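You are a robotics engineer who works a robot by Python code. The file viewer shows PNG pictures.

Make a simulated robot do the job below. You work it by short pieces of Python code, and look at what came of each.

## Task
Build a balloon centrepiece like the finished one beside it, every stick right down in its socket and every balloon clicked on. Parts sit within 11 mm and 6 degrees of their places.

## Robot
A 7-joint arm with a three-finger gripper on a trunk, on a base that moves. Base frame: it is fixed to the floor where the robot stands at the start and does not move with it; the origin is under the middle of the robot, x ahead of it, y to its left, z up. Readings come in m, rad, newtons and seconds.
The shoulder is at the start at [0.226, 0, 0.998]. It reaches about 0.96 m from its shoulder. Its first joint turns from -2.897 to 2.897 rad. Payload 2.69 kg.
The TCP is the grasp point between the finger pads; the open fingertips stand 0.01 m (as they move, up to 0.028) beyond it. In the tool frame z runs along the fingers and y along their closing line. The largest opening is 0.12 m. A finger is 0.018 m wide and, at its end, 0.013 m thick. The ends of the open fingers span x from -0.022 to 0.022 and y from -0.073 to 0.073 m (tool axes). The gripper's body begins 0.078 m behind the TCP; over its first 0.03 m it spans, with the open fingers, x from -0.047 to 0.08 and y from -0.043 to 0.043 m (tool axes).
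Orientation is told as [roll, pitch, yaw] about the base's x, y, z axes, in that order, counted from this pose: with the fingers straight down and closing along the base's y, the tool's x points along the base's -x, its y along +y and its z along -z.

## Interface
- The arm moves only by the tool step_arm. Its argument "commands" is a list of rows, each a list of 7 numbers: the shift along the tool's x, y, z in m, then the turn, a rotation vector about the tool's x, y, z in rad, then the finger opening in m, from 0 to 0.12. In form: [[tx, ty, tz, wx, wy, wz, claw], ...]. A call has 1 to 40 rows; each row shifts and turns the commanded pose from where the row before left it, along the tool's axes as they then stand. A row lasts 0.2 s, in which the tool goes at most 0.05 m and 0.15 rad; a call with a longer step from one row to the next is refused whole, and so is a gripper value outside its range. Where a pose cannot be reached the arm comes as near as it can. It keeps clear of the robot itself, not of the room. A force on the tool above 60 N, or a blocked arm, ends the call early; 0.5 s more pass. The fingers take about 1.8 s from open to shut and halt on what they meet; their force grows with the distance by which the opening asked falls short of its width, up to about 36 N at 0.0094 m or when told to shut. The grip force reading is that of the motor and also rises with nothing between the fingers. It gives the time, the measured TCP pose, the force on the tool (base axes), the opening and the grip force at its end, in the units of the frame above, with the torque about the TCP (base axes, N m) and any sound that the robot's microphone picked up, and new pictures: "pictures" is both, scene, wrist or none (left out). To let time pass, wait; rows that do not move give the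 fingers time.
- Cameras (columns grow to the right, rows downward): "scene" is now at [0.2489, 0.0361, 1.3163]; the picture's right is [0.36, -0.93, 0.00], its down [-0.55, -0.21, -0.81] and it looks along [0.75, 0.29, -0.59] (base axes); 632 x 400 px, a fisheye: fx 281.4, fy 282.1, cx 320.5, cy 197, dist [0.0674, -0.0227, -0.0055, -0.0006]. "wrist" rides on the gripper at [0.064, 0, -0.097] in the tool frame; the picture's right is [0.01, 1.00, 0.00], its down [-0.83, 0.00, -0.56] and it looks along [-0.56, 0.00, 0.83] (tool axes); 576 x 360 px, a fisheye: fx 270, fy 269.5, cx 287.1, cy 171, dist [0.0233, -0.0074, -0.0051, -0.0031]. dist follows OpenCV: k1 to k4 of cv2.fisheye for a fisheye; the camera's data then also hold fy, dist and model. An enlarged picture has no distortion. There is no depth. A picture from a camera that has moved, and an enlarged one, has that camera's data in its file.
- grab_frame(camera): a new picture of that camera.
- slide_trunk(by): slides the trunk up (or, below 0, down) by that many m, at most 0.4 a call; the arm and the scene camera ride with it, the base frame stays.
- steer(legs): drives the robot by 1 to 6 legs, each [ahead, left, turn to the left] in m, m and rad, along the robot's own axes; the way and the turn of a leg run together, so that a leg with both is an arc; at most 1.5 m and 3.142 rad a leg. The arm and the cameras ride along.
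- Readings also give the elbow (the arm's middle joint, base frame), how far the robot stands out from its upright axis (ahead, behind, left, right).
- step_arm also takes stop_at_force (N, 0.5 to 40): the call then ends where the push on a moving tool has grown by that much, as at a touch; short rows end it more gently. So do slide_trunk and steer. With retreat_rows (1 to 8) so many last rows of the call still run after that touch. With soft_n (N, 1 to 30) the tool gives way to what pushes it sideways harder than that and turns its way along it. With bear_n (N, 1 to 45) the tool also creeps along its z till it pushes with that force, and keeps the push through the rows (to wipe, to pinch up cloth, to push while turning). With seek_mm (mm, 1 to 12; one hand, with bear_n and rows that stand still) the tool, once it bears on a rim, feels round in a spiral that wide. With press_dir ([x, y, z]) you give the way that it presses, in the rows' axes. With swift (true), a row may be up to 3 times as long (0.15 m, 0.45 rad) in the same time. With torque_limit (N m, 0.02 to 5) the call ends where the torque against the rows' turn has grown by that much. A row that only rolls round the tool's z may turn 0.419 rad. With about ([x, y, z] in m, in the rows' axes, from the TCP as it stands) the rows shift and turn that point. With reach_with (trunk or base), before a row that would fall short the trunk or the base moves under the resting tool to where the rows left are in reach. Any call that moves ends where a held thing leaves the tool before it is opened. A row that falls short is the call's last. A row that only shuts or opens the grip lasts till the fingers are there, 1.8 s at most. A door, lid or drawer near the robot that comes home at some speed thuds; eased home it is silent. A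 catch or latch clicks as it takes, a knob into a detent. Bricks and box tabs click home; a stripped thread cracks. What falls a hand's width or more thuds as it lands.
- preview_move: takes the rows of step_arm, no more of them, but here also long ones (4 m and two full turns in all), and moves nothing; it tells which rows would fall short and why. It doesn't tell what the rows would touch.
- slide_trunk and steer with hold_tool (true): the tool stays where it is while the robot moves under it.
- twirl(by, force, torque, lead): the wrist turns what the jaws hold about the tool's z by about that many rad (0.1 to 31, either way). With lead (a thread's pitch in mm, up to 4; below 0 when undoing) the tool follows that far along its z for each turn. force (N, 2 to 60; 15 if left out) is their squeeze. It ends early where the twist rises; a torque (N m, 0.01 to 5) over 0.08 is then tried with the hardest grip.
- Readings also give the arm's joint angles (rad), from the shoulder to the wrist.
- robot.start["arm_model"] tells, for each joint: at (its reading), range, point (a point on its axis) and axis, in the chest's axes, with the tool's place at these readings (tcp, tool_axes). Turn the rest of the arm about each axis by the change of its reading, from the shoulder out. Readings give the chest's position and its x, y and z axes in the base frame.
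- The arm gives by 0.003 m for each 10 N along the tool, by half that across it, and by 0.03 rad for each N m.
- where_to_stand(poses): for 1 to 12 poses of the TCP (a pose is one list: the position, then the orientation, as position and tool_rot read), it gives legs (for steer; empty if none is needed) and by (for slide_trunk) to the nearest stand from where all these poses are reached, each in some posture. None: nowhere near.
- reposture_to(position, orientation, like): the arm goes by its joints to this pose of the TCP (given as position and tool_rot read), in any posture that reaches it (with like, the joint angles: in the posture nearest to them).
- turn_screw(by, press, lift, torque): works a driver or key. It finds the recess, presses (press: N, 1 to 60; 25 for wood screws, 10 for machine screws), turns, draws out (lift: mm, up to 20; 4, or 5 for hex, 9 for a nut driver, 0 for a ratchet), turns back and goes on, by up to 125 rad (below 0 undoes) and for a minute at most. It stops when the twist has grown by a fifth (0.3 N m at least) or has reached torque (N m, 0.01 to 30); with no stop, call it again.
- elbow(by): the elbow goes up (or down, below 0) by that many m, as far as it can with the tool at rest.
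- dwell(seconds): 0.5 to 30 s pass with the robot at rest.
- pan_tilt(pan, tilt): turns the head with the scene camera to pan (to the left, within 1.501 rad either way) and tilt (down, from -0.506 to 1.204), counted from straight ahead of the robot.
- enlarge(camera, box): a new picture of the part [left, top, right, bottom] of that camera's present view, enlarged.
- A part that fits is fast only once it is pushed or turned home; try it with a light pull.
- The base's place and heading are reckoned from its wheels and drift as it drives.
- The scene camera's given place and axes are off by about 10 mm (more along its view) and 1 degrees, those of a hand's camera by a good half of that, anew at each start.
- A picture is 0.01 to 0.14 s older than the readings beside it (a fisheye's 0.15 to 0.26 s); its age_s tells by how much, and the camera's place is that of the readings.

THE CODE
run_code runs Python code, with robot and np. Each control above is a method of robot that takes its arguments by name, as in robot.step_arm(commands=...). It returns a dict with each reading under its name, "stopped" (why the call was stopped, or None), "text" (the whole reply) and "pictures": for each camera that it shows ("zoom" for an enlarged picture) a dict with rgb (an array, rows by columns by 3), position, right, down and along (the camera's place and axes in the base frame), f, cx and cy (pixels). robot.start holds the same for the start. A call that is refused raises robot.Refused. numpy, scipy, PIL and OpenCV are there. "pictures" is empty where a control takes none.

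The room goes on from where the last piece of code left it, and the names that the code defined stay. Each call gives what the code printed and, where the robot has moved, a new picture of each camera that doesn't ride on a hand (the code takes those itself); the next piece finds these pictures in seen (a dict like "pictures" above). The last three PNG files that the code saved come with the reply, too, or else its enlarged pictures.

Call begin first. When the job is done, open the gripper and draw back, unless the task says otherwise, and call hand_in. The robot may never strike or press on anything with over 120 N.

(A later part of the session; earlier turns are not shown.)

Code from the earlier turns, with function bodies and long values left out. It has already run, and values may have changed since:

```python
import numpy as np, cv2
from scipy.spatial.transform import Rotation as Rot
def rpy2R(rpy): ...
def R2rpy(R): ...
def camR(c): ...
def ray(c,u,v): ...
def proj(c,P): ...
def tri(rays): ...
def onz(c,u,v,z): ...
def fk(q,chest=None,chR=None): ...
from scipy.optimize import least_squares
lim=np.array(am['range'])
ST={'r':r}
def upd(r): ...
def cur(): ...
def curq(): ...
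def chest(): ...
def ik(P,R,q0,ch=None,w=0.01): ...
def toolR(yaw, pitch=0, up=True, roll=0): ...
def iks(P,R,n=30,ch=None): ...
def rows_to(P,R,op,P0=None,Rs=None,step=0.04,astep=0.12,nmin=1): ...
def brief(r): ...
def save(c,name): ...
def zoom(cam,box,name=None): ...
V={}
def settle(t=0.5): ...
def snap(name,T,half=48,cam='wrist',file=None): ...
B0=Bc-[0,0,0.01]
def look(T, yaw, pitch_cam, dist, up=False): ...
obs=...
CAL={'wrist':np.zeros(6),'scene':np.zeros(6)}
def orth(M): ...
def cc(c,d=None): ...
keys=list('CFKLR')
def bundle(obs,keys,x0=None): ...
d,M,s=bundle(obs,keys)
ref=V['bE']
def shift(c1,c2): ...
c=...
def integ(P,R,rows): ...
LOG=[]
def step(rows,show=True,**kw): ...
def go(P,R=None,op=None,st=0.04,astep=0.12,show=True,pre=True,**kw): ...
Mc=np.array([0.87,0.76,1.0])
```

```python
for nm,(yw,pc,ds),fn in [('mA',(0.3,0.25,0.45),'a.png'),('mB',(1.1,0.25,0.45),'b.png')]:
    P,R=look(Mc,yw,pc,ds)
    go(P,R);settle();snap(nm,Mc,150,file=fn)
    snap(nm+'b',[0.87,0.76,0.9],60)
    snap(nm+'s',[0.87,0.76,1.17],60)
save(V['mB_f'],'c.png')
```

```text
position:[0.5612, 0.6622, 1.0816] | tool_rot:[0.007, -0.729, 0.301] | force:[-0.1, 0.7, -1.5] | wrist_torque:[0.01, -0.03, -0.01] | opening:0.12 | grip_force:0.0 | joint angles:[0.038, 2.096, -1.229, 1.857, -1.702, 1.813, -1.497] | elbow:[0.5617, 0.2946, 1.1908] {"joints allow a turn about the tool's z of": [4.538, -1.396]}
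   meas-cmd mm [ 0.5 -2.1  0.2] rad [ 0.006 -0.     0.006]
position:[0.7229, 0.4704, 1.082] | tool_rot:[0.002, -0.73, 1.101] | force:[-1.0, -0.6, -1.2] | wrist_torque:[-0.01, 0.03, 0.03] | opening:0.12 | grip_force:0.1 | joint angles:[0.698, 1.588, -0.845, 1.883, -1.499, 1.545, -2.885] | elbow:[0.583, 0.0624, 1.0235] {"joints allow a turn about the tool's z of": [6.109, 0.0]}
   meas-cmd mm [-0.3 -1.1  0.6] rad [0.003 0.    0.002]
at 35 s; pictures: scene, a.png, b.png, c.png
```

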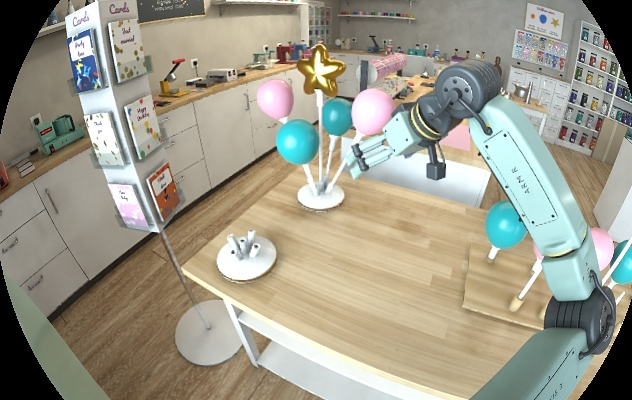

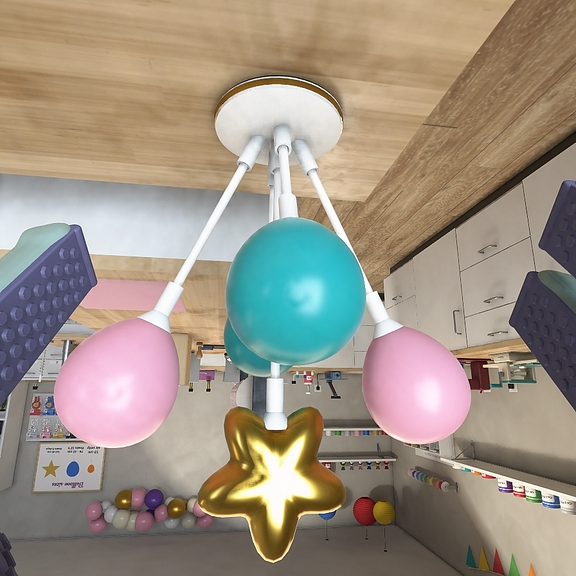

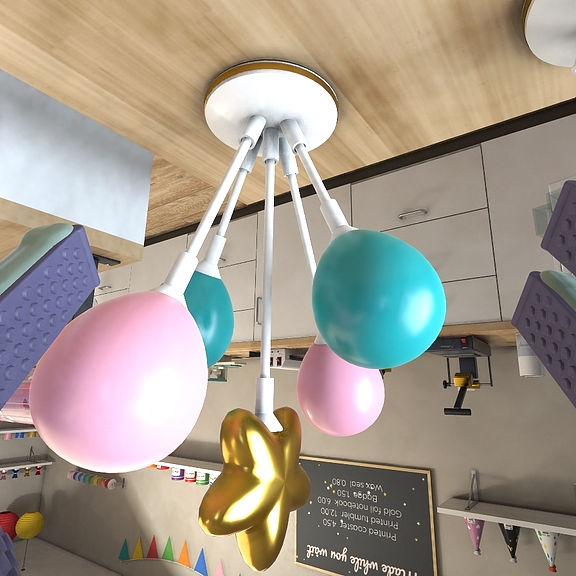

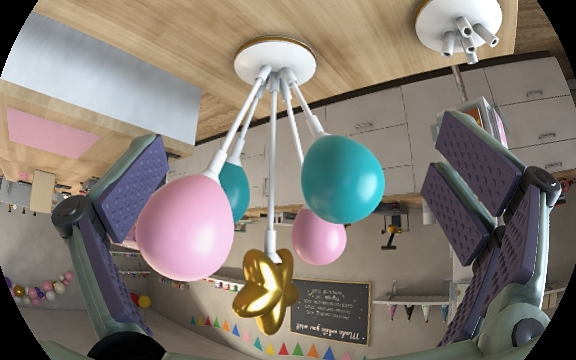

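```python
save(V['mAb'],'a.png');save(V['mBb'],'b.png')
snap('sm',[0.87,0.76,1.0],90,cam='scene',file='c.png')
snap('sb',B0,32,cam='scene')
```

```text
at 35 s; pictures: a.png, b.png, c.png
```

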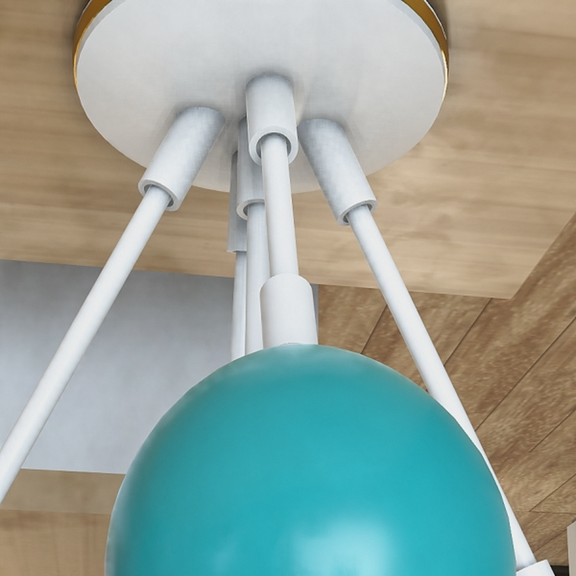

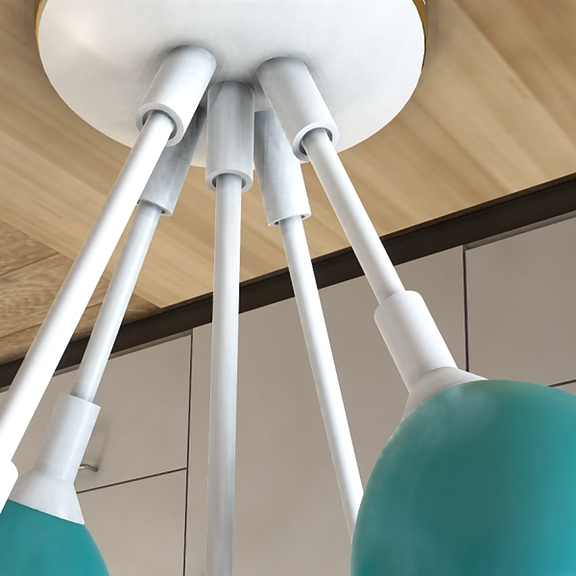

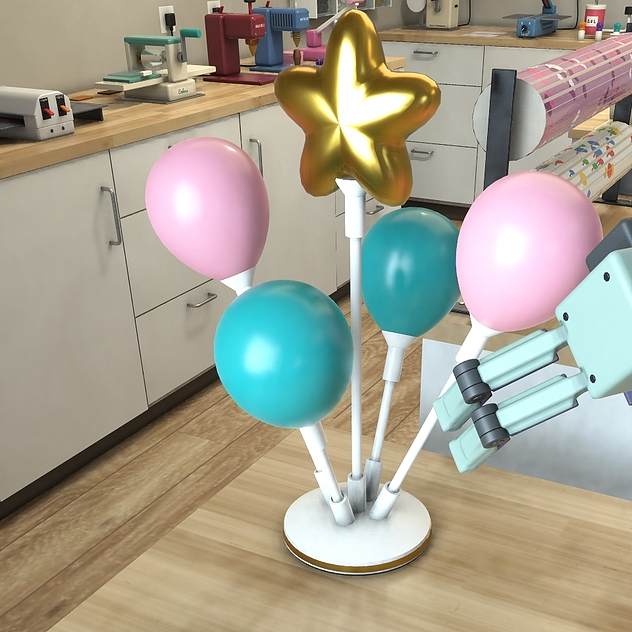

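```python
CAL['wrist']=d.copy()
def T(**kw):
    P,e=tri([ray(cc(n),*p) for n,p in kw.items()]);return P,e
mm={'F':T(mAb=(273,147),mBb=(317,141)),'R':T(mAb=(159,194),mBb=(159,122)),'L':T(mAb=(358,211),mBb=(290,216)),'C':T(mAb=(254,207),mBb=(229,179))}
mc={'F':T(mAb=(286,290),mBb=(399,307)),'R':T(mA=(175,286),mB=(188,258)),'C':T(mA=(276,379),mB=(265,380))}
for k in mm:
    print(k,mm[k],mm[k][0]-mm['C'][0])
    if k in mc:
        v=mc[k][0]-mm[k][0];print('  cup',mc[k],'len',np.linalg.norm(v),'tilt',np.degrees(np.arccos(v[2]/np.linalg.norm(v))),'az',np.degrees(np.arctan2(v[1],v[0])))
for k,o in dict(F=dict(mA=(296,290),mB=(379,297)),R=dict(mA=(117,381),mB=(118,381)),L=dict(mA=(417,383),mB=(341,388))).items():
    P,e=T(**o);v=P-mm[k][0];print(k,P,e,np.linalg.norm(v),np.degrees(np.arccos(v[2]/np.linalg.norm(v))),np.degrees(np.arctan2(v[1],v[0])))
print('star tips',T(mA=(198,503),mB=(201,522)),T(mA=(346,494),mB=(309,490)),T(mA=(273,562),mB=(260,570)))
print('K mouth',onz(cc('mBb'),153,205,mm['F'][0][2])-mm['C'][0])
```

```text
F (array([0.8555, 0.7438, 0.8438]), [0.0007, 0.0007]) [-0.041  -0.0041 -0.0023]
  cup (array([0.8216, 0.7376, 0.9226]), [0.0002, 0.0002]) len 0.08604517241630438 tilt 23.604452362303018 az -169.7124795461199
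R (array([0.9051, 0.7092, 0.8411]), [0.0009, 0.0009]) [ 0.0086 -0.0388 -0.0049]
  cup (array([0.9153, 0.6378, 0.9955]), [0.0001, 0.0001]) len 0.1704429207613808 tilt 25.02422754103297 az -81.87658928028105
L (array([0.8916, 0.7924, 0.8423]), [0.0015, 0.0015]) [-0.0049  0.0445 -0.0038]
C (array([0.8966, 0.7479, 0.8461]), [0.0005, 0.0005]) [0. 0. 0.]
  cup (array([0.9007, 0.7476, 1.0959]), [0.0007, 0.0007]) len 0.24985837173074957 tilt 0.9471167232062508 az -4.963584146989829
F [0.7733 0.7285 1.0283] [0.0008, 0.0008] 0.2025996961016573 24.391055487746332 -169.49803082014603
R [0.9278 0.5868 1.0984] [0.0025, 0.0025] 0.2858114309944135 25.814382963203766 -79.52341996682428
L [0.8764 0.9062 1.102 ] [0.0013, 0.0013] 0.28400691774549464 23.84894969828067 97.60830393723917
star tips (array([0.9151, 0.6719, 1.2116]), [0.0014, 0.0014]) (array([0.8846, 0.8162, 1.2104]), [0.0004, 0.0004]) (array([0.902 , 0.7442, 1.2667]), [0.0011, 0.0011])
K mouth [ 0.0394  0.0051 -0.0023]
at 35 s; pictures: none, as the robot has not moved
```

```python
def axis(k,tilt=np.radians(24.5),az0=np.radians(11.8)):
    if k=='C': return np.array([0,0,1.])
    a=az0+dict(K=0,L=np.pi/2,F=np.pi,R=-np.pi/2)[k]
    return np.array([np.sin(tilt)*np.cos(a),np.sin(tilt)*np.sin(a),np.cos(tilt)])
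def Rax(ax,yaw,pitch=0):
    # grip frame for a part with axis ax; z heading yaw; tool pitched down by pitch relative to the part
    h=np.array([np.cos(yaw),np.sin(yaw),0]); z=h-np.array([0,0,1.])*(h@ax)/ax[2]; z/=np.linalg.norm(z)
    x=ax; 
    z2=z*np.cos(pitch)-x*np.sin(pitch); x2=x*np.cos(pitch)+z*np.sin(pitch)
    return np.array([x2,np.cross(z2,x2),z2]).T
tests={'st1':([0.77,0.12,0.92],toolR(0.1,0.2)),'st5':([0.82,-0.25,0.92],toolR(0.0,0.2)),'b5':([0.95,-0.28,0.84],toolR(0.0,0.25)),
'K':(M['K']+axis('K')*0.09,Rax(axis('K'),1.75,0.2)),'L':(M['L']+axis('L')*0.18,Rax(axis('L'),0.5,0.2)),'R':(M['R']+axis('R')*0.18,Rax(axis('R'),0.5,0.2)),
'F':(M['F']+axis('F')*0.09,Rax(axis('F'),0.8,0.2)),'C':(M['C']+axis('C')*0.26,Rax(axis('C'),0.9,0.2))}
for n,(P,R) in tests.items():
    print(n)
    S=sorted(iks(P,R,25),key=lambda a:a[1][3][2]); last=None
    for q,pts in S:
        m=np.min(np.r_[q-lim[:,0],lim[:,1]-q])
        if pts[3][2]>0.88 and q[1]>0 and (last is None or np.abs(q-last).max()>0.3): print('  ',q.round(2),'elbow',pts[3].round(2),'m',m.round(2));last=q
```

```text
st1
   [-0.65  1.37  1.59  2.45 -0.03 -1.78  1.67] elbow [0.54 0.46 0.92] m 0.12
   [-0.6   1.83  1.76  2.45  2.86  1.71 -1.93] elbow [0.54 0.44 1.08] m 0.0
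   [ 1.7   2.09 -1.89  2.45  2.86  0.72  2.25] elbow [ 0.3  -0.09  1.16] m 0.0
   [-0.5   2.16  1.93  2.45 -0.43 -1.58  0.88] elbow [0.53 0.39 1.18] m 0.0
   [ 1.67  2.16 -1.93  2.45  2.8   0.74  2.36] elbow [ 0.31 -0.07  1.18] m 0.0
st5
   [ 1.84  1.62 -1.69  1.47 -0.29  0.25 -1.26] elbow [ 0.25 -0.13  1.01] m 0.55
   [ 0.39  1.67  1.75  1.47 -0.34 -1.66  1.38] elbow [0.6  0.11 1.02] m 0.34
   [ 1.8   1.78 -1.88  1.47  0.52  0.27 -1.9 ] elbow [ 0.26 -0.12  1.06] m 0.38
   [ 1.57  2.11 -2.42  1.47 -1.7  -0.61  0.72] elbow [ 0.33 -0.08  1.16] m 0.05
   [ 1.57  2.11 -2.42  1.47  1.45  0.61 -2.42] elbow [ 0.33 -0.08  1.16] m 0.05
b5
   [ 1.34  1.29 -1.22  0.77 -0.98  0.56 -1.1 ] elbow [ 0.42 -0.08  0.9 ] m 0.73
   [ 0.61  1.29  1.24  0.77  0.15 -1.21  1.69] elbow [0.56 0.04 0.91] m 0.73
   [ 1.36  1.37 -1.44  0.77 -0.66  0.5  -1.21] elbow [ 0.42 -0.09  0.93] m 0.73
   [ 1.36  1.49 -1.74  0.77 -0.15  0.45 -1.46] elbow [ 0.42 -0.09  0.96] m 0.67
   [ 0.6   1.51  1.78  0.77 -0.3  -1.19  1.46] elbow [0.57 0.04 0.96] m 0.66
   [ 1.35  1.51 -1.78  0.77 -0.07  0.45 -1.49] elbow [ 0.42 -0.09  0.96] m 0.66
   [ 1.3   1.64 -2.13  0.77  0.55  0.48 -1.8 ] elbow [ 0.43 -0.09  1.  ] m 0.43
   [ 0.72  1.72  2.4   0.77 -0.82 -1.06  1.23] elbow [0.55 0.01 1.02] m 0.16
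   [ 1.18  1.75 -2.56  0.77  1.15  0.61 -2.01] elbow [ 0.46 -0.07  1.03] m 0.0
   [ 0.77  1.76  2.57  0.77 -0.95 -1.01  1.19] elbow [0.54 0.   1.03] m 0.0
   [ 1.18  1.76 -2.57  0.77 -1.99 -0.61  1.13] elbow [ 0.46 -0.07  1.03] m 0.0
K
   [ 0.39  1.49 -1.56  1.71 -0.61  0.44 -0.63] elbow [0.62 0.18 0.97] m 0.67
   [ 0.39  1.57 -1.62  1.71  2.76 -0.4   2.34] elbow [0.62 0.18 0.99] m 0.1
   [ 0.38  1.63 -1.67  1.71 -0.2   0.38 -0.94] elbow [0.62 0.18 1.01] m 0.53
   [-1.3   1.73  1.77  1.71 -0.46 -2.01  1.67] elbow [0.34 0.58 1.04] m 0.0
   [ 0.36  1.77 -1.8   1.71 -2.86 -0.39  1.81] elbow [0.62 0.19 1.06] m 0.0
   [ 0.32  1.91 -1.94  1.71 -2.46 -0.45  1.51] elbow [0.61 0.2  1.1 ] m 0.26
   [ 0.29  1.96 -1.99  1.71  0.81  0.49 -1.72] elbow [0.6  0.21 1.12] m 0.21
   [-1.1   2.14  2.23  1.71 -0.96 -1.72  1.32] elbow [0.39 0.52 1.17] m 0.03
L
   [-1.94  1.2   0.92  1.65  1.66  0.98 -0.16] elbow [0.12 0.54 0.88] m 0.92
   [-2.1   1.51  1.28  1.65  1.31  0.64 -0.12] elbow [0.07 0.53 0.98] m 0.66
   [-2.15  1.77  1.53  1.65 -2.31 -0.4  -3.  ] elbow [0.06 0.52 1.07] m 0.0
   [-2.14  1.94  1.69  1.65  0.26  0.31  0.57] elbow [0.07 0.51 1.12] m 0.22
   [-0.52  2.12 -1.88  1.65  0.9  -1.61 -1.67] elbow [0.49 0.45 1.17] m 0.04
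R
   [-2.25  2.16  1.67  2.51 -2.86  0.73 -1.93] elbow [0.07 0.46 1.19] m 0.0
   [-2.25  2.16  1.67  2.51  0.28 -0.73  1.21] elbow [0.07 0.46 1.19] m 0.0
   [ 0.26  2.16 -1.67  2.51 -2.72  1.65  2.51] elbow [0.56 0.23 1.19] m 0.0
F
   [-2.39  1.68  1.95  2.33  0.89 -0.76  0.6 ] elbow [-0.01  0.46  1.02] m 0.24
C
   [-0.21  1.21 -0.81  2.19 -2.86  1.7   0.76] elbow [0.58 0.37 0.89] m 0.0
   [-0.07  1.38 -0.96  2.19  0.42 -1.63 -2.17] elbow [0.61 0.33 0.95] m 0.38
   [-1.93  1.39  0.97  2.19  2.44  1.26 -0.84] elbow [0.12 0.56 0.95] m 0.38
   [-0.01  1.46 -1.02  2.19 -2.67  1.58  1.06] elbow [0.61 0.31 0.97] m 0.19
   [-2.04  1.57  1.09  2.19  2.39  1.12 -1.01] elbow [0.08 0.55 1.01] m 0.38
   [ 0.19  1.89 -1.25  2.19 -2.47  1.33  1.45] elbow [0.6  0.25 1.12] m 0.27
   [ 0.27  2.16 -1.36  2.19  0.74 -1.14 -1.46] elbow [0.56 0.23 1.2 ] m 0.0
at 35 s; pictures: none, as the robot has not moved
```

```python
ZT=0.797
OBS={'mF':([0.7733,0.7285,1.028],0.065),'mR':([0.928,0.587,1.10],0.065),'mL':([0.876,0.906,1.10],0.065),'mS':([0.9,0.745,1.2],0.085),'mb':([0.897,0.748,0.83],0.08),
     'card1':([0.47,1.1,1.0],0.2),'card2':([0.47,1.1,1.25],0.2)}
for i in range(5):
    OBS['bal%d'%i]=([0.89+0.017*i,0.19-0.125*i,0.92],0.07)
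for i,h in enumerate([0.23,0.15,0.31,0.15,0.23]):
    for j,z in enumerate(np.arange(0.8,0.8+h+0.01,0.025)): OBS['stk%d_%d'%(i,j)]=([0.78+0.012*i,0.105-0.087*i,z],0.02)
def armspheres(q,ch=None):
    c,C=ch if ch is not None else chest()
    t,R,p=fk(q,c,C);S=[]
    for a in np.linspace(0.3,1,6): S.append(('upper',p[1]+(p[3]-p[1])*a,0.065))
    for a in np.linspace(0,1,8): S.append(('fore',p[3]+(p[5]-p[3])*a,0.06))
    for zz in(-0.2,-0.16,-0.12): S.append(('body',t+R@[0,0,zz],0.052))
    S.append(('cam',t+R@[0.066,0,-0.1],0.025))
    for zz in(-0.06,-0.03): S.append(('fing',t+R@[0,0,zz],0.035))
    return S
def clear(q,ch=None,skip=()):
    best=(9,None)
    for n,p,rad in armspheres(q,ch):
        if p[0]+rad>0.43+0.14*(0.8-p[1]) and -0.55<p[1]<0.9:
            g=p[2]-rad-ZT
            if g<best[0]: best=(g,n+'-table')
        for k,(c,rr) in OBS.items():
            if k.startswith(tuple(skip)) and skip: continue
            g=np.linalg.norm(p-c)-rad-rr
            if g<best[0]: best=(g,n+'-'+k)
    return round(float(best[0]),3),best[1]
def sim(poses,q=None,start=None,ch=None,skip=(),verbose=True):
    q=curq() if q is None else q
    P0,Rs=ST['cmd'] if start is None else start
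    for P,R in poses:
        rows=rows_to(P,R,0,P0,Rs);worst=(9,None);em=0;jump=0
        for w in rows:
            P0,Rs=integ(P0,Rs,[w]);qn,e,a,pts=ik(P0,Rs,q,ch);jump=max(jump,np.abs(qn-q).max());q=qn;em=max(em,e+a*0.1)
            worst=min(worst,clear(q,ch,skip))
        if verbose: print('q',q.round(2),'elb',pts[3].round(2),'clear',worst,'err %.4f jump %.2f'%(em,jump))
    return q
Pt,Rt=np.array([0.60,0.60,1.0]),toolR(1.7,0.25)
qt,e,a,pts=ik(Pt,Rt,np.array([0.39,1.8,-1.75,1.71,0.2,0.38,-1.4]));print(qt,e,a,pts[3])
q0=curq()
for a in np.linspace(0,1,8): print(fk(q0+(qt-q0)*a,*chest())[0],clear(q0+(qt-q0)*a))
```

```text
[ 0.8767  1.9369 -1.5786  2.1669  0.1305  0.3    -1.4681] 3.2667519252217196e-05 6.447233709207344e-05 [0.5342 0.0308 1.1224]
[0.7216 0.4714 1.0808] (0.112, 'fore-stk0_9')
[0.6667 0.5129 1.0627] (0.119, 'fore-stk0_9')
[0.6148 0.5423 1.0498] (0.126, 'fore-stk0_9')
[0.5739 0.5634 1.0437] (0.132, 'fore-stk0_9')
[0.5502 0.5801 1.0419] (0.138, 'fore-stk0_9')
[0.5474 0.5936 1.0387] (0.143, 'fore-stk0_9')
[0.5656 0.602  1.0268] (0.147, 'fore-stk0_9')
[0.6 0.6 1. ] (0.132, 'fing-mF')
at 35 s; pictures: none, as the robot has not moved
```

```python
def repost(P,R,like):
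    r=upd(robot.reposture_to(position=[float(v) for v in P],orientation=[float(v) for v in R2rpy(R)],like=[float(v) for v in like]))
    ST['cmd']=(np.array(P,float),R) if not r['stopped'] else cur()
    brief(r);P2,R2=cur();print('   meas-cmd',((P2-P)*1000).round(1),Rot.from_matrix(R2@R.T).as_rotvec().round(3));return r
repost(Pt,Rt,qt);settle()
snap('bF',B0,75,file='a.png');save(V['bF_f'],'b.png')
print({k:proj(cc('bF'),M[k]).round(1) for k in keys})
```

```text
position:[0.5997, 0.5997, 0.999] | tool_rot:[-0.025, 1.321, -1.468] | force:[-0.1, 0.7, 0.1] | wrist_torque:[-0.02, -0.02, 0.02] | opening:0.12 | grip_force:0.0 | joint angles:[0.874, 1.909, -1.571, 2.169, 0.04, 0.291, -1.386] | elbow:[0.5353, 0.0282, 1.1171] {}
   meas-cmd [-0.3 -0.3 -1. ] [-0.001  0.006 -0.002]
{'C': array([344.2, 300.7]), 'F': array([214.8, 314.5]), 'K': array([471.1, 298.2]), 'L': array([338.4, 218.9]), 'R': array([351.1, 410.8])}
at 38 s; pictures: scene, a.png, b.png
```

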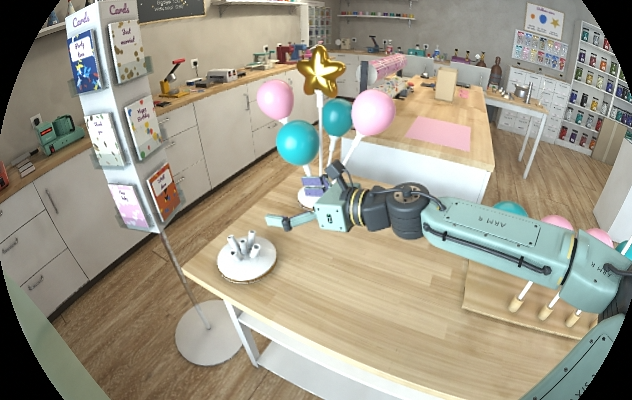

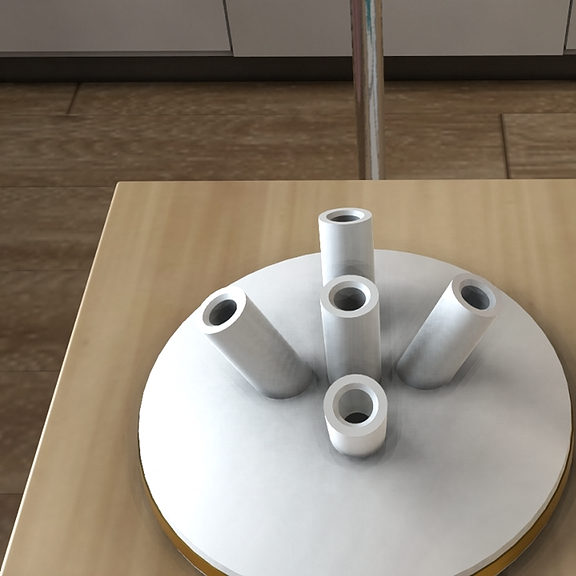

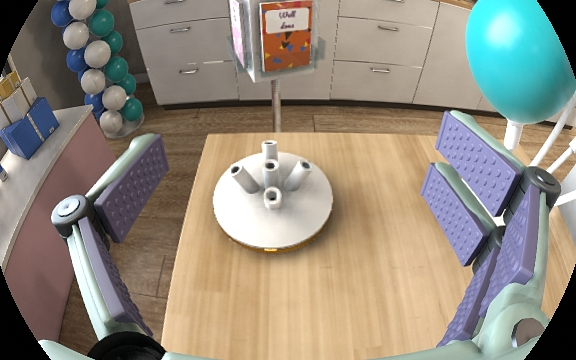

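```python
obs['bF']=dict(C=(349,297),F=(223,310),K=(474,296),L=(345,216),R=(355,405))
PS={'bG':([0.575,0.70,0.94],toolR(1.75,0.35,roll=0.42)),'bH':([0.54,0.70,0.94],toolR(1.75,0.35,roll=-0.42)),'bI':([0.545,0.715,0.94],toolR(1.0,0.45))}
sim(list(PS.values()))
```

```text
q [ 0.52  1.98 -1.76  2.05  0.23  0.16 -1.14] elb [0.58 0.14 1.13] clear (0.095, 'cam-mF') err 0.0000 jump 0.09
q [ 0.52  1.96 -1.72  2.15 -0.18  0.06 -1.57] elb [0.59 0.14 1.13] clear (0.106, 'cam-mF') err 0.0000 jump 0.06
q [ 0.23  2.16 -1.69  2.32  0.64 -0.97 -1.29] elb [0.57 0.24 1.19] clear (0.118, 'fing-table') err 0.0000 jump 0.13
at 38 s; pictures: none, as the robot has not moved
```

```python
for (nm,(P,R)),fn in zip(PS.items(),['a.png','b.png','c.png']):
    go(P,R);settle();snap(nm,B0,80,file=fn)
    print({k:proj(cc(nm),M[k]).round(0) for k in keys})
```

```text
position:[0.5751, 0.6994, 0.9399] | tool_rot:[-0.843, 1.033, -2.31] | force:[-0.3, 0.8, 0.1] | wrist_torque:[-0.01, 0.02, 0.01] | opening:0.12 | grip_force:0.0 | joint angles:[0.518, 1.969, -1.758, 2.054, 0.194, 0.152, -1.117] | elbow:[0.5844, 0.1375, 1.1276] {"joints allow a turn about the tool's z of": [4.887, -3.142]}
   meas-cmd mm [ 0.1 -0.6 -0.1] rad [ 0.002 -0.001 -0.   ]
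{'C': array([354., 286.]), 'F': array([190., 352.]), 'K': array([536., 225.]), 'L': array([314., 154.]), 'R': array([412., 468.])}
position:[0.5401, 0.7004, 0.94] | tool_rot:[0.844, 1.028, -0.473] | force:[1.0, -0.9, 0.6] | wrist_torque:[-0.02, -0.02, 0.08] | opening:0.12 | grip_force:0.1 | joint angles:[0.525, 1.955, -1.716, 2.149, -0.236, 0.061, -1.52] | elbow:[0.5842, 0.1339, 1.1258] {"joints allow a turn about the tool's z of": [5.934, -2.443]}
   meas-cmd mm [0.1 0.4 0. ] rad [ 0.    -0.003 -0.   ]
{'C': array([360., 307.]), 'F': array([175., 257.]), 'K': array([516., 361.]), 'L': array([375., 167.]), 'R': array([329., 498.])}
position:[0.545, 0.714, 0.9389] | tool_rot:[0.002, 1.116, -2.138] | force:[0.1, -0.2, 0.2] | wrist_torque:[-0.04, -0.02, 0.02] | opening:0.12 | grip_force:0.1 | joint angles:[0.255, 1.878, -1.562, 2.323, 0.642, -1.136, -1.552] | elbow:[0.6087, 0.2273, 1.109] {"joints allow a turn about the tool's z of": [6.283, -1.571]}
   meas-cmd mm [ 0.  -1.  -1.1] rad [-0.005  0.002  0.002]
{'C': array([376., 270.]), 'F': array([234., 405.]), 'K': array([496., 164.]), 'L': array([251., 161.]), 'R': array([519., 407.])}
at 45 s; pictures: scene, a.png, b.png, c.png
```

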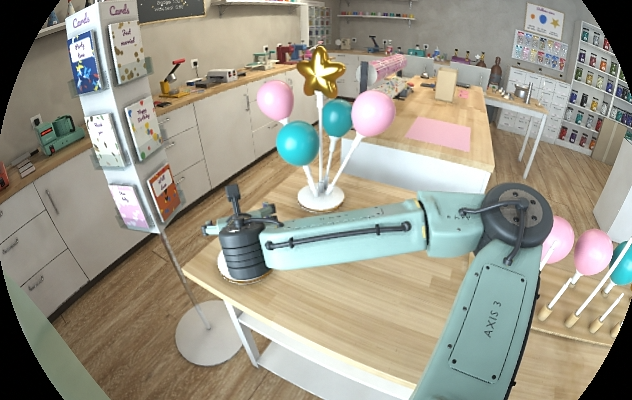

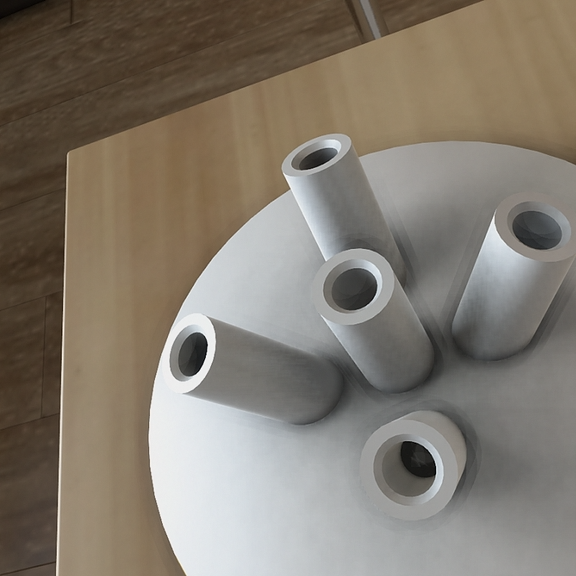

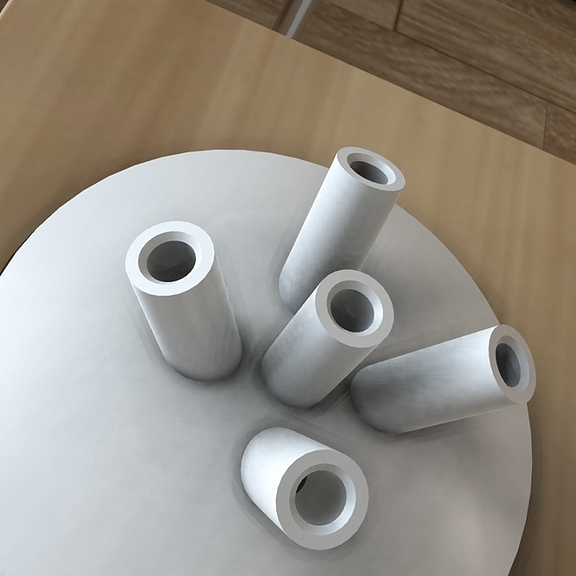

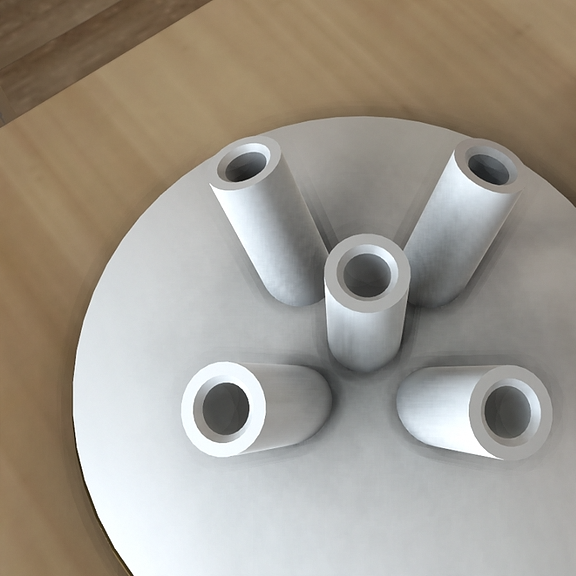

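```python
obs['bG']=dict(C=(352,286),F=(189,353),K=(535,228),L=(317,155),R=(409,469))
obs['bH']=dict(C=(354,308),F=(170,258),K=(512,363),L=(371,169),R=(322,499))
obs['bI']=dict(C=(367,272),F=(223,409),K=(488,165),L=(245,162),R=(510,412))
def bundle2(obs,keys,fix=None,verbose=True):
    X0=np.array([tri([ray(cc(n),*o[k]) for n,o in obs.items() if k in o])[0] for k in keys]).ravel()
    nv=len(obs);nk=len(keys)
    def f(x):
        d=x[:6];X=x[6:6+3*nk].reshape(-1,3);E=x[6+3*nk:].reshape(-1,6);res=[]
        for (n,o),e in zip(obs.items(),E):
            c=cc(n,d+e)
            for k,p in o.items():
                res+=list((proj(c,X[keys.index(k)])-p)/0.8)
        pr=np.r_[d[:3]/0.005,d[3:]/0.01] if fix is None else (d-fix)/1e-5
        return np.r_[res,(E/np.array([5e-4]*3+[2e-3]*3)).ravel(),pr]
    s=least_squares(f,np.r_[CAL['wrist'],X0,np.zeros(6*nv)],x_scale=0.001)
    cov=np.linalg.inv(s.jac.T@s.jac);npx=sum(2*len(o) for o in obs.values())
    if verbose:
        print('cal',s.x[:6],'sd',np.sqrt(np.diag(cov))[:9],'rms px',np.sqrt(np.mean(s.fun[:npx]**2))*0.8)
        print((s.x[6+3*nk:].reshape(-1,6)*1000).round(1))
    return s.x[:6],dict(zip(keys,s.x[6:6+3*nk].reshape(-1,3)))
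d,M=bundle2(obs,keys)
for k in keys: print(k,M[k],M[k]-M['C'],np.degrees(np.arctan2(*(M[k]-M['C'])[1::-1])))
CAL['wrist']=d.copy()
go([0.56,0.62,1.0],toolR(1.4,0.25))
step([[0,0,0,0,0,0,0.008]]);settle()
snap('f0',cur()[0],70,file='a.png');save(V['f0_f'],'b.png')
P,R=cur()
for zz in(-0.02,0,0.02):print(zz,[proj(cc('f0'),P+R@[xx,0,zz]).round(0) for xx in (0.022,0,-0.022)])
snap('f0s',P,30,cam='scene',file='c.png')
```

```text
cal [-0.0055  0.0018  0.0114  0.0006 -0.0077 -0.0053] sd [0.0006 0.0007 0.0013 0.0025 0.0024 0.0043 0.0003 0.0004 0.0006] rms px 0.6069310241157284
[[ 0.   0.2 -0.  -0.9  0.1  0.5]
 [-0.5 -0.1  0.3  0.4 -1.7 -0.3]
 [ 0.2  0.2  0.2 -0.2  1.3 -0.6]
 [ 0.5 -0.3 -0.3  0.8  1.4  1.4]
 [-0.4  0.  -0.5 -0.3 -2.4 -1. ]
 [-0.3  0.2 -0.1 -0.6 -0.3 -0.2]
 [ 0.1 -0.1 -0.1  0.8 -0.1 -0.3]
 [ 0.4 -0.2  0.5 -0.   1.4  0.3]]
C [0.5567 0.7367 0.8493] [0. 0. 0.] 0.0
F [0.516  0.7278 0.8462] [-0.0408 -0.0089 -0.0031] -167.67947937563244
K [0.5971 0.7455 0.8468] [ 0.0403  0.0089 -0.0026] 12.381931683554312
L [0.5478 0.7774 0.8465] [-0.0089  0.0408 -0.0028] 102.34329318685684
R [0.5658 0.6959 0.8462] [ 0.009  -0.0408 -0.0031] -77.50506868247126
position:[0.5598, 0.6203, 1.0004] | tool_rot:[-0.003, 1.32, -1.742] | force:[0.1, -0.5, 0.3] | wrist_torque:[0.0, 0.0, 0.01] | opening:0.12 | grip_force:0.1 | joint angles:[0.831, 1.85, -1.463, 2.442, 0.602, -0.351, -1.843] | elbow:[0.5499, 0.0388, 1.1021] {"joints allow a turn about the tool's z of": [6.109, -2.094]}
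   meas-cmd mm [-0.2  0.3  0.4] rad [-0.001  0.001  0.002]
position:[0.5598, 0.6203, 1.0003] | tool_rot:[-0.003, 1.32, -1.742] | force:[0.1, -0.4, 0.1] | wrist_torque:[-0.03, -0.02, 0.0] | opening:0.0073 | grip_force:0.0 | joint angles:[0.831, 1.848, -1.463, 2.442, 0.6, -0.351, -1.841] | elbow:[0.5499, 0.0388, 1.1021] {'mean force': [0.07, 0.08, 0.1], "joints allow a turn about the tool's z of": [6.109, -2.094]}
   meas-cmd mm [-0.2  0.3  0.3] rad [-0.001  0.001  0.002]
-0.02 [array([381., 167.]), array([366., 408.]), array([355., 590.])]
0 [array([366.,  60.]), array([355., 275.]), array([347., 444.])]
0.02 [array([356., -14.]), array([348., 178.]), array([341., 335.])]
at 48 s; pictures: scene, a.png, b.png, c.png
```

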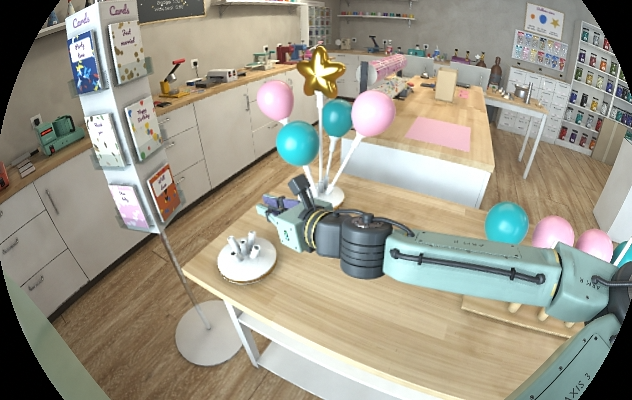

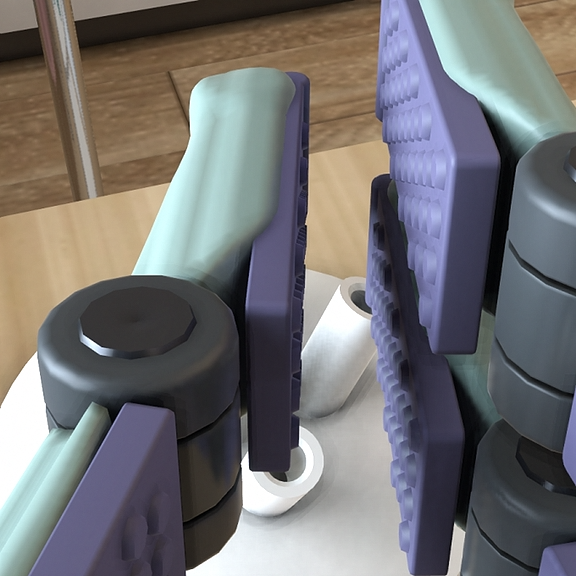

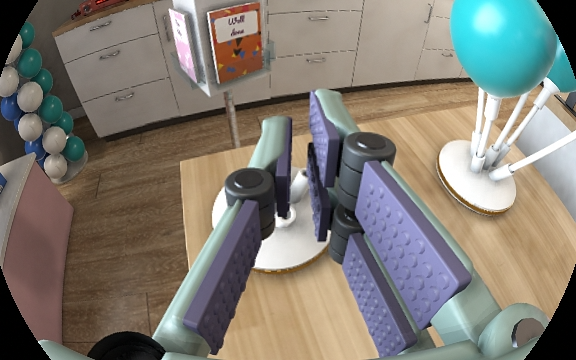

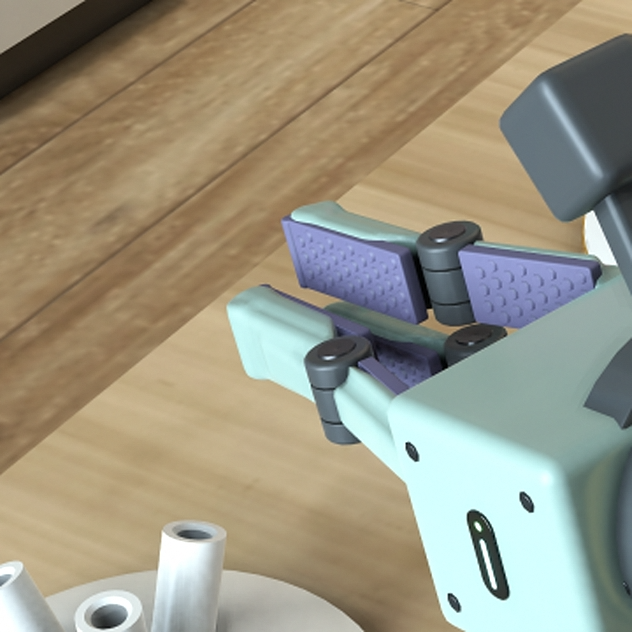

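```python
step([[0,0,0,0,0,0,0.12]],show=False)
P,R=np.array([0.68,0.50,1.10]),toolR(1.35,-0.2)
sim([(P,R)])
go(P,R);settle()
snap('mC',[0.79,0.73,0.97],110,file='a.png');save(V['mC_f'],'b.png')
```

```text
q [ 1.13  1.53 -1.39  2.25  0.48  0.09 -1.95] elb [ 0.49 -0.05  0.99] clear (0.126, 'fore-stk0_9') err 0.0000 jump 0.10
position:[0.679, 0.4991, 1.0998] | tool_rot:[3.134, 1.372, 1.344] | force:[-0.6, 0.1, -0.7] | wrist_torque:[-0.01, 0.03, 0.02] | opening:0.1199 | grip_force:0.0 | joint angles:[1.133, 1.531, -1.388, 2.251, 0.431, 0.096, -1.901] | elbow:[0.4878, -0.0562, 0.9888] {"joints allow a turn about the tool's z of": [5.76, -2.793]}
   meas-cmd mm [-1.  -0.9 -0.2] rad [-0.002 -0.001  0.001]
at 52 s; pictures: scene, a.png, b.png
```

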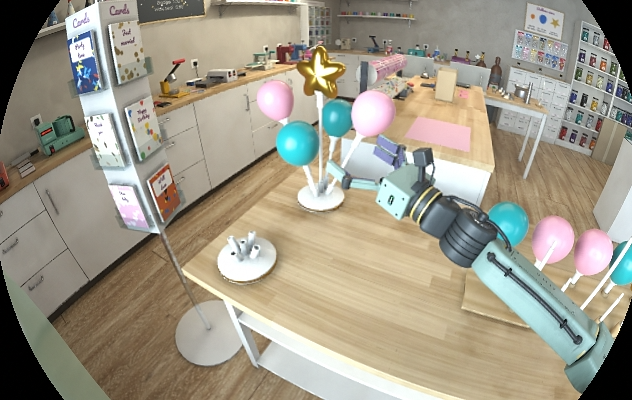

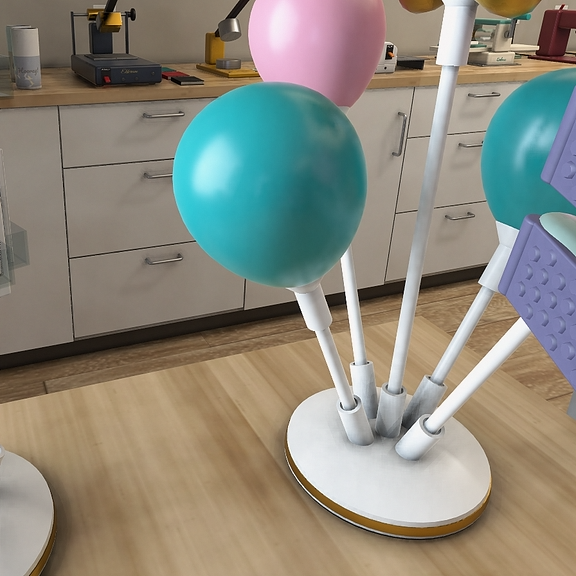

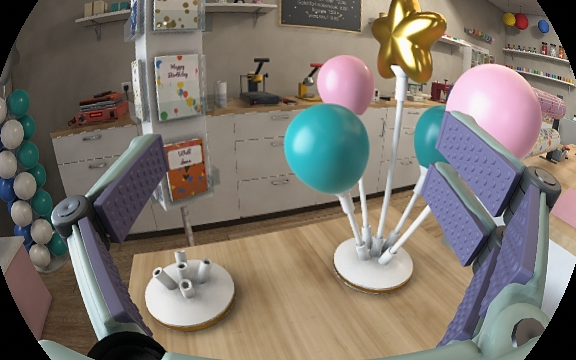

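```python
def blob(c,seed,hr=(80,100),smin=90):
    hsv=cv2.cvtColor(c['rgb'],cv2.COLOR_RGB2HSV)
    m=((hsv[...,0]>=hr[0])&(hsv[...,0]<=hr[1])&(hsv[...,1]>smin)).astype(np.uint8)
    cs,_=cv2.findContours(m,cv2.RETR_EXTERNAL,cv2.CHAIN_APPROX_NONE)
    for k in cs:
        if cv2.pointPolygonTest(k,tuple(map(float,seed)),False)>0: return k[:,0,:].astype(float)
mm={'F':T(mAb=(273,147),mBb=(317,141),mC=(349,406)),'R':T(mAb=(159,194),mBb=(159,122),mC=(431,425)),'L':T(mAb=(358,211),mBb=(290,216),mC=(361,366)),'C':T(mAb=(254,207),mBb=(229,179),mC=(394,391)),'K':T(mBb=(153,205),mC=(435,381))}
mc={'F':T(mAb=(286,290),mBb=(399,307),mC=(319,322)),'R':T(mA=(175,286),mB=(188,258)),'C':T(mA=(276,379),mB=(265,380),mC=(451,63)),'K':T(mBb=(80,402),mC=(488,284))}
for k in mm:
    print(k,mm[k],mm[k][0]-mm['C'][0])
    if k in mc:
        v=mc[k][0]-mm[k][0];print('  cup',mc[k],'len',np.linalg.norm(v),'tilt',np.degrees(np.arccos(v[2]/np.linalg.norm(v))),'az',np.degrees(np.arctan2(v[1],v[0])))
RY=[]
aF=mc['F'][0]-mm['F'][0];aF/=np.linalg.norm(aF)
for n,s_ in [('mB',(379,297)),('mC',(270,180))]:
    k=blob(V[n],s_);RY+=[ray(cc(n),*p) for p in k[::6]]
def fs(x):
    out=[]
    for o,dd in RY:
        w=o+dd*((x[:3]-o)@dd)-x[:3]
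        out.append((np.linalg.norm(w)-x[3])*(w@aF>-0.005))
    return np.array(out)
s=least_squares(fs,[0.773,0.728,1.03,0.052],loss='soft_l1',f_scale=0.001);print(s.x,np.std(s.fun))
cF=s.x[:3];L=np.linalg.norm(cF-mm['F'][0]);print('dist from mouth',L,np.degrees(np.arccos((cF-mm['F'][0])[2]/L)))
myK=M['K']+axis('K',az0=np.radians(12.4))*L;print(myK,np.linalg.norm(myK-cF),2*s.x[3])
```

```text
F (array([0.8594, 0.7402, 0.8466]), [0.0005, 0.0002, 0.0005]) [-0.0399 -0.0039 -0.0036]
  cup (array([0.8248, 0.7357, 0.9248]), [0.0016, 0.0005, 0.002]) len 0.08566555036135647 tilt 24.034031665157485 az -172.60085767339504
R (array([0.9071, 0.7056, 0.8465]), [0.0012, 0.0012, 0.0023]) [ 0.0077 -0.0384 -0.0037]
  cup (array([0.915 , 0.6363, 0.9986]), [0.0001, 0.0001]) len 0.16731385316941116 tilt 24.624298930410138 az -83.49470552460696
L (array([0.8953, 0.7881, 0.8452]), [0.0001, 0.0005, 0.0005]) [-0.0041  0.044  -0.005 ]
C (array([0.8994, 0.7441, 0.8502]), [0.0013, 0.0003, 0.0015]) [0. 0. 0.]
  cup (array([0.9008, 0.7471, 1.0969]), [0.0012, 0.0003, 0.001]) len 0.2467364068583862 tilt 0.7836713727372229 az 65.34250680759234
K (array([0.9503, 0.7646, 0.8386]), [0.0009, 0.0009]) [ 0.0509  0.0205 -0.0116]
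  cup (array([1.0005, 0.7868, 0.9129]), [0.0009, 0.0009]) len 0.09244366986522581 tilt 36.50013106860524 az 23.90387882934942
[0.7788 0.74   1.0315 0.0558] 0.0026676255966424384
dist from mouth 0.20176693097485937 23.54862605102141
[0.6788 0.7635 1.0304] 0.1027563977929634 0.11154004504476896
at 52 s; pictures: none, as the robot has not moved
```

```python
aF=axis('F',np.radians(24.3),np.radians(7.0))
def sil(n,seed,excl=None):
    k=blob(V[n],seed,smin=70);H,W=V[n]['rgb'].shape[:2]
    k=k[(k[:,0]>2)&(k[:,1]>2)&(k[:,0]<W-3)&(k[:,1]<H-3)]
    if excl: k=k[~excl(k)]
    ctr=np.array(seed);k=k+0.5*(k-ctr)/np.linalg.norm(k-ctr,axis=1)[:,None]
    return k
SS={'mA':sil('mA',(296,290),lambda k:(k[:,0]<290)&(k[:,1]>310)),'mB':sil('mB',(379,297)),'mC':sil('mC',(270,180)),'f0_f':sil('f0_f',(505,30),lambda k:k[:,0]>540)}
def edist(o,dd,c,a,b,ax):
    A=np.eye(3)+(a/b-1)*np.outer(ax,ax);o2=A@(o-c);d2=A@dd;d2/=np.linalg.norm(d2);w=o2-d2*(o2@d2)
    return np.linalg.norm(w)-a,w@ax
RYs={n:[ray(cc(n),*p) for p in k[::5]] for n,k in SS.items()}
x=np.array([0.778,0.735,1.03,0.052,0.056])
for it in range(3):
    use=[(n,o,dd) for n,rr in RYs.items() for o,dd in rr if edist(o,dd,x[:3],x[3],x[4],aF)[1]>-0.022]
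    s=least_squares(lambda x:[edist(o,dd,x[:3],x[3],x[4],aF)[0] for n,o,dd in use],x,loss='soft_l1',f_scale=0.0007);x=s.x
print(x,np.std(s.fun),np.median(np.abs(s.fun)))
for n in SS: print(n,np.round(1000*s.fun[[u[0]==n for u in use]][::6],1))
cF=x[:3];v=cF-mm['F'][0];L=np.linalg.norm(v);print(L,np.degrees(np.arccos(v[2]/L)),np.degrees(np.arctan2(v[1],v[0])))
for up in(0,0.025):
    myK=M['K']+axis('K',np.radians(24.3),np.radians(12.4))*(L+up);print(up,myK,np.linalg.norm(myK-cF))
print('table corner',tri([ray(cc('bF'),118,182),ray(cc('bG'),68,152)]))
```

```text
[0.7774 0.7287 1.0319 0.0562 0.0581] 0.0012014896020310644 0.0007808808337742904
mA [ 0.5 -1.  -1.9 -1.1 -1.  -0.2 -0.9 -0.1]
mB [ 0.3  0.2 -1.3 -1.7 -2.2  0.   0.2  0.3  0.5]
mC [ 1.1  1.2  1.   1.6  0.7  0.  -1.2  0.1  0.2  0.6  1.3  0.8  0.6]
f0_f [3.5 1.2]
0.2029467071335581 24.073551029383342 -172.00018571159703
0 [0.6786 0.7634 1.0317] 0.1047621799358097
0.025 [0.6887 0.7657 1.0545] 0.09880159576867541
table corner (array([0.4222, 0.8575, 0.7817]), [0.0002, 0.0002])
at 52 s; pictures: none, as the robot has not moved
```

```python
rim={'bC':[(28,250),(303,523),(574,250)],'bF':[(139,420),(360,250),(572,420),(200,562)],'bG':[(149,430),(430,141),(184,575)],'bI':[(73,380),(360,117),(133,573)],'bH':[(205,150),(532,440)]}
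def f(x): return [np.hypot(*(onz(cc(n),*p,x[2])[:2]-x[:2]))-x[3] for n,ps in rim.items() for p in ps]
s=least_squares(f,[0.557,0.737,0.8,0.08]);print(s.x,(s.fun*1000).round(1))
print('corner',tri([ray(cc('bF'),118,182),ray(cc('bG'),68,152),ray(cc('bB_f'),448,21),ray(cc('f0_f'),180,160)]))
for z in (0.78,0.785,0.79):
    a=onz(cc('bF'),118,182,z);b=onz(cc('bF'),2,570,z);print(z,a,b,np.degrees(np.arctan2(*(a-b)[1::-1])), onz(cc('bF_f'),163,340,z))
c=snap('mbase',[0.62,0.70,0.79],30,file='a.png')
c=snap('sb',B0-[0,0,0.03],36,cam='scene',file='b.png')
```

```text
[0.557  0.7378 0.7916 0.0797] [-0.9 -0.1 -0.8 -1.3  0.7  0.5  0.9  0.4  0.8  0.4  0.1 -0.8  0.3 -0.3  0.1]
corner (array([0.4203, 0.8587, 0.7812]), [0.0015, 0.0011, 0.0025, 0.0033])
0.78 [0.4213 0.8592 0.78  ] [0.4501 0.6607 0.78  ] 98.2347560810382 [0.4698 0.5304 0.78  ]
0.785 [0.4244 0.8536 0.785 ] [0.4527 0.6585 0.785 ] 98.23475608103821 [0.4721 0.5304 0.785 ]
0.79 [0.4275 0.848  0.79  ] [0.4553 0.6562 0.79  ] 98.23475608103819 [0.4744 0.5304 0.79  ]
at 52 s; pictures: a.png, b.png
```

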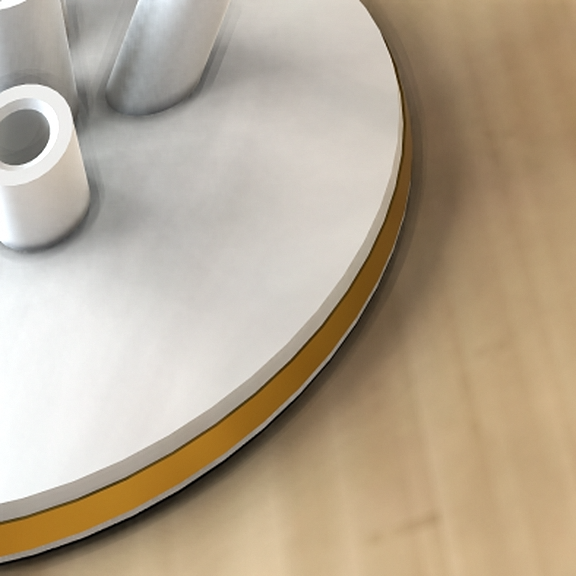

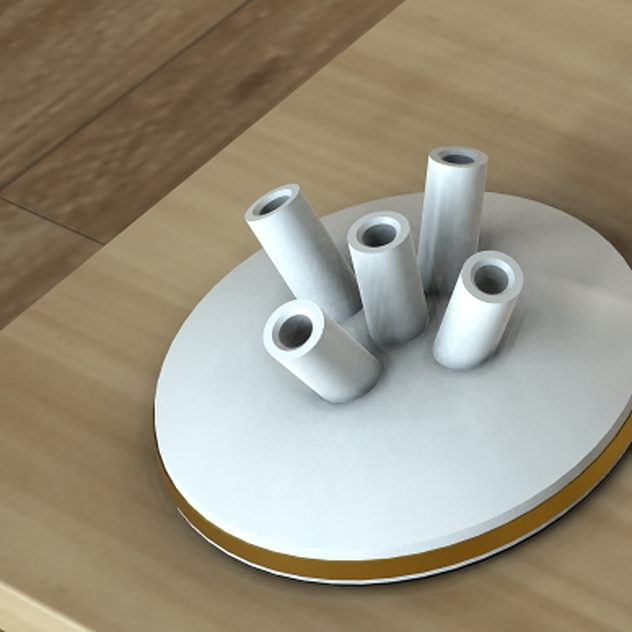

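```python
ZT=0.781
hd=2.3;Rp=toolR(hd,np.radians(35));h=np.array([np.cos(hd),np.sin(hd),0])
P1=np.array([0.557,0.737,0.821])-0.112*h-0.006*Rp[:,1]
sim([(P1+[0,0,0.12]-0.03*h,Rp),(P1,Rp),(P1+0.05*h,Rp)])
```

```text
q [ 0.37  2.07 -1.94  1.49  0.    1.13 -1.62] elb [0.58 0.19 1.16] clear (0.061, 'fore-mR') err 0.0000 jump 0.12
q [ 0.3   1.9  -2.05  1.54 -0.07  0.94 -1.71] elb [0.61 0.21 1.1 ] clear (0.022, 'fing-table') err 0.0000 jump 0.05
q [ 0.23  1.91 -2.05  1.58 -0.07  0.85 -1.66] elb [0.61 0.23 1.1 ] clear (0.022, 'fing-table') err 0.0000 jump 0.05
at 52 s; pictures: none, as the robot has not moved
```

```python
go([0.66,0.56,0.98],toolR(1.8,0.35),op=0.004)
go(P1+[0,0,0.04],Rp)
go(P1,Rp,st=0.005,stop_at_force=5);settle()
snap('t',P1+0.03*h,45,cam='scene',file='a.png')
snap('t',P1+0.03*h-[0,0,0.02],100,file='b.png')
```

```text
position:[0.6619, 0.5593, 0.9793] | tool_rot:[0.002, 1.225, -1.341] | force:[-0.6, -0.9, 1.0] | wrist_torque:[0.01, -0.03, -0.04] | opening:0.0027 | grip_force:0.0 | joint angles:[0.85, 2.039, -1.738, 1.932, 0.222, 0.648, -1.623] | elbow:[0.5305, 0.0438, 1.1553] {"joints allow a turn about the tool's z of": [4.712, -2.443]}
   meas-cmd mm [ 1.9 -0.7 -0.7] rad [ 0.004  0.    -0.001]
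position:[0.6268, 0.6488, 0.8594] | tool_rot:[0.008, 0.962, -0.826] | force:[0.0, 0.1, 0.5] | wrist_torque:[-0.03, 0.01, -0.03] | opening:0.0037 | grip_force:0.0 | joint angles:[0.354, 1.861, -1.89, 1.543, -0.227, 0.995, -1.552] | elbow:[0.6092, 0.1878, 1.0902] {"joints allow a turn about the tool's z of": [4.887, -1.92]}
   meas-cmd mm [-0.3 -0.7 -1.6] rad [ 0.005 -0.002  0.009]
position:[0.6273, 0.6495, 0.8215] | tool_rot:[0.008, 0.963, -0.831] | force:[0.1, -0.2, -0.4] | wrist_torque:[-0.03, 0.04, -0.01] | opening:0.0037 | grip_force:0.1 | joint angles:[0.337, 1.813, -1.943, 1.539, -0.237, 0.955, -1.599] | elbow:[0.6139, 0.1961, 1.0685] {"joints allow a turn about the tool's z of": [5.061, -1.92]}
   meas-cmd mm [0.2 0.  0.5] rad [ 0.005 -0.001  0.004]
at 58 s; pictures: scene, a.png, b.png
```

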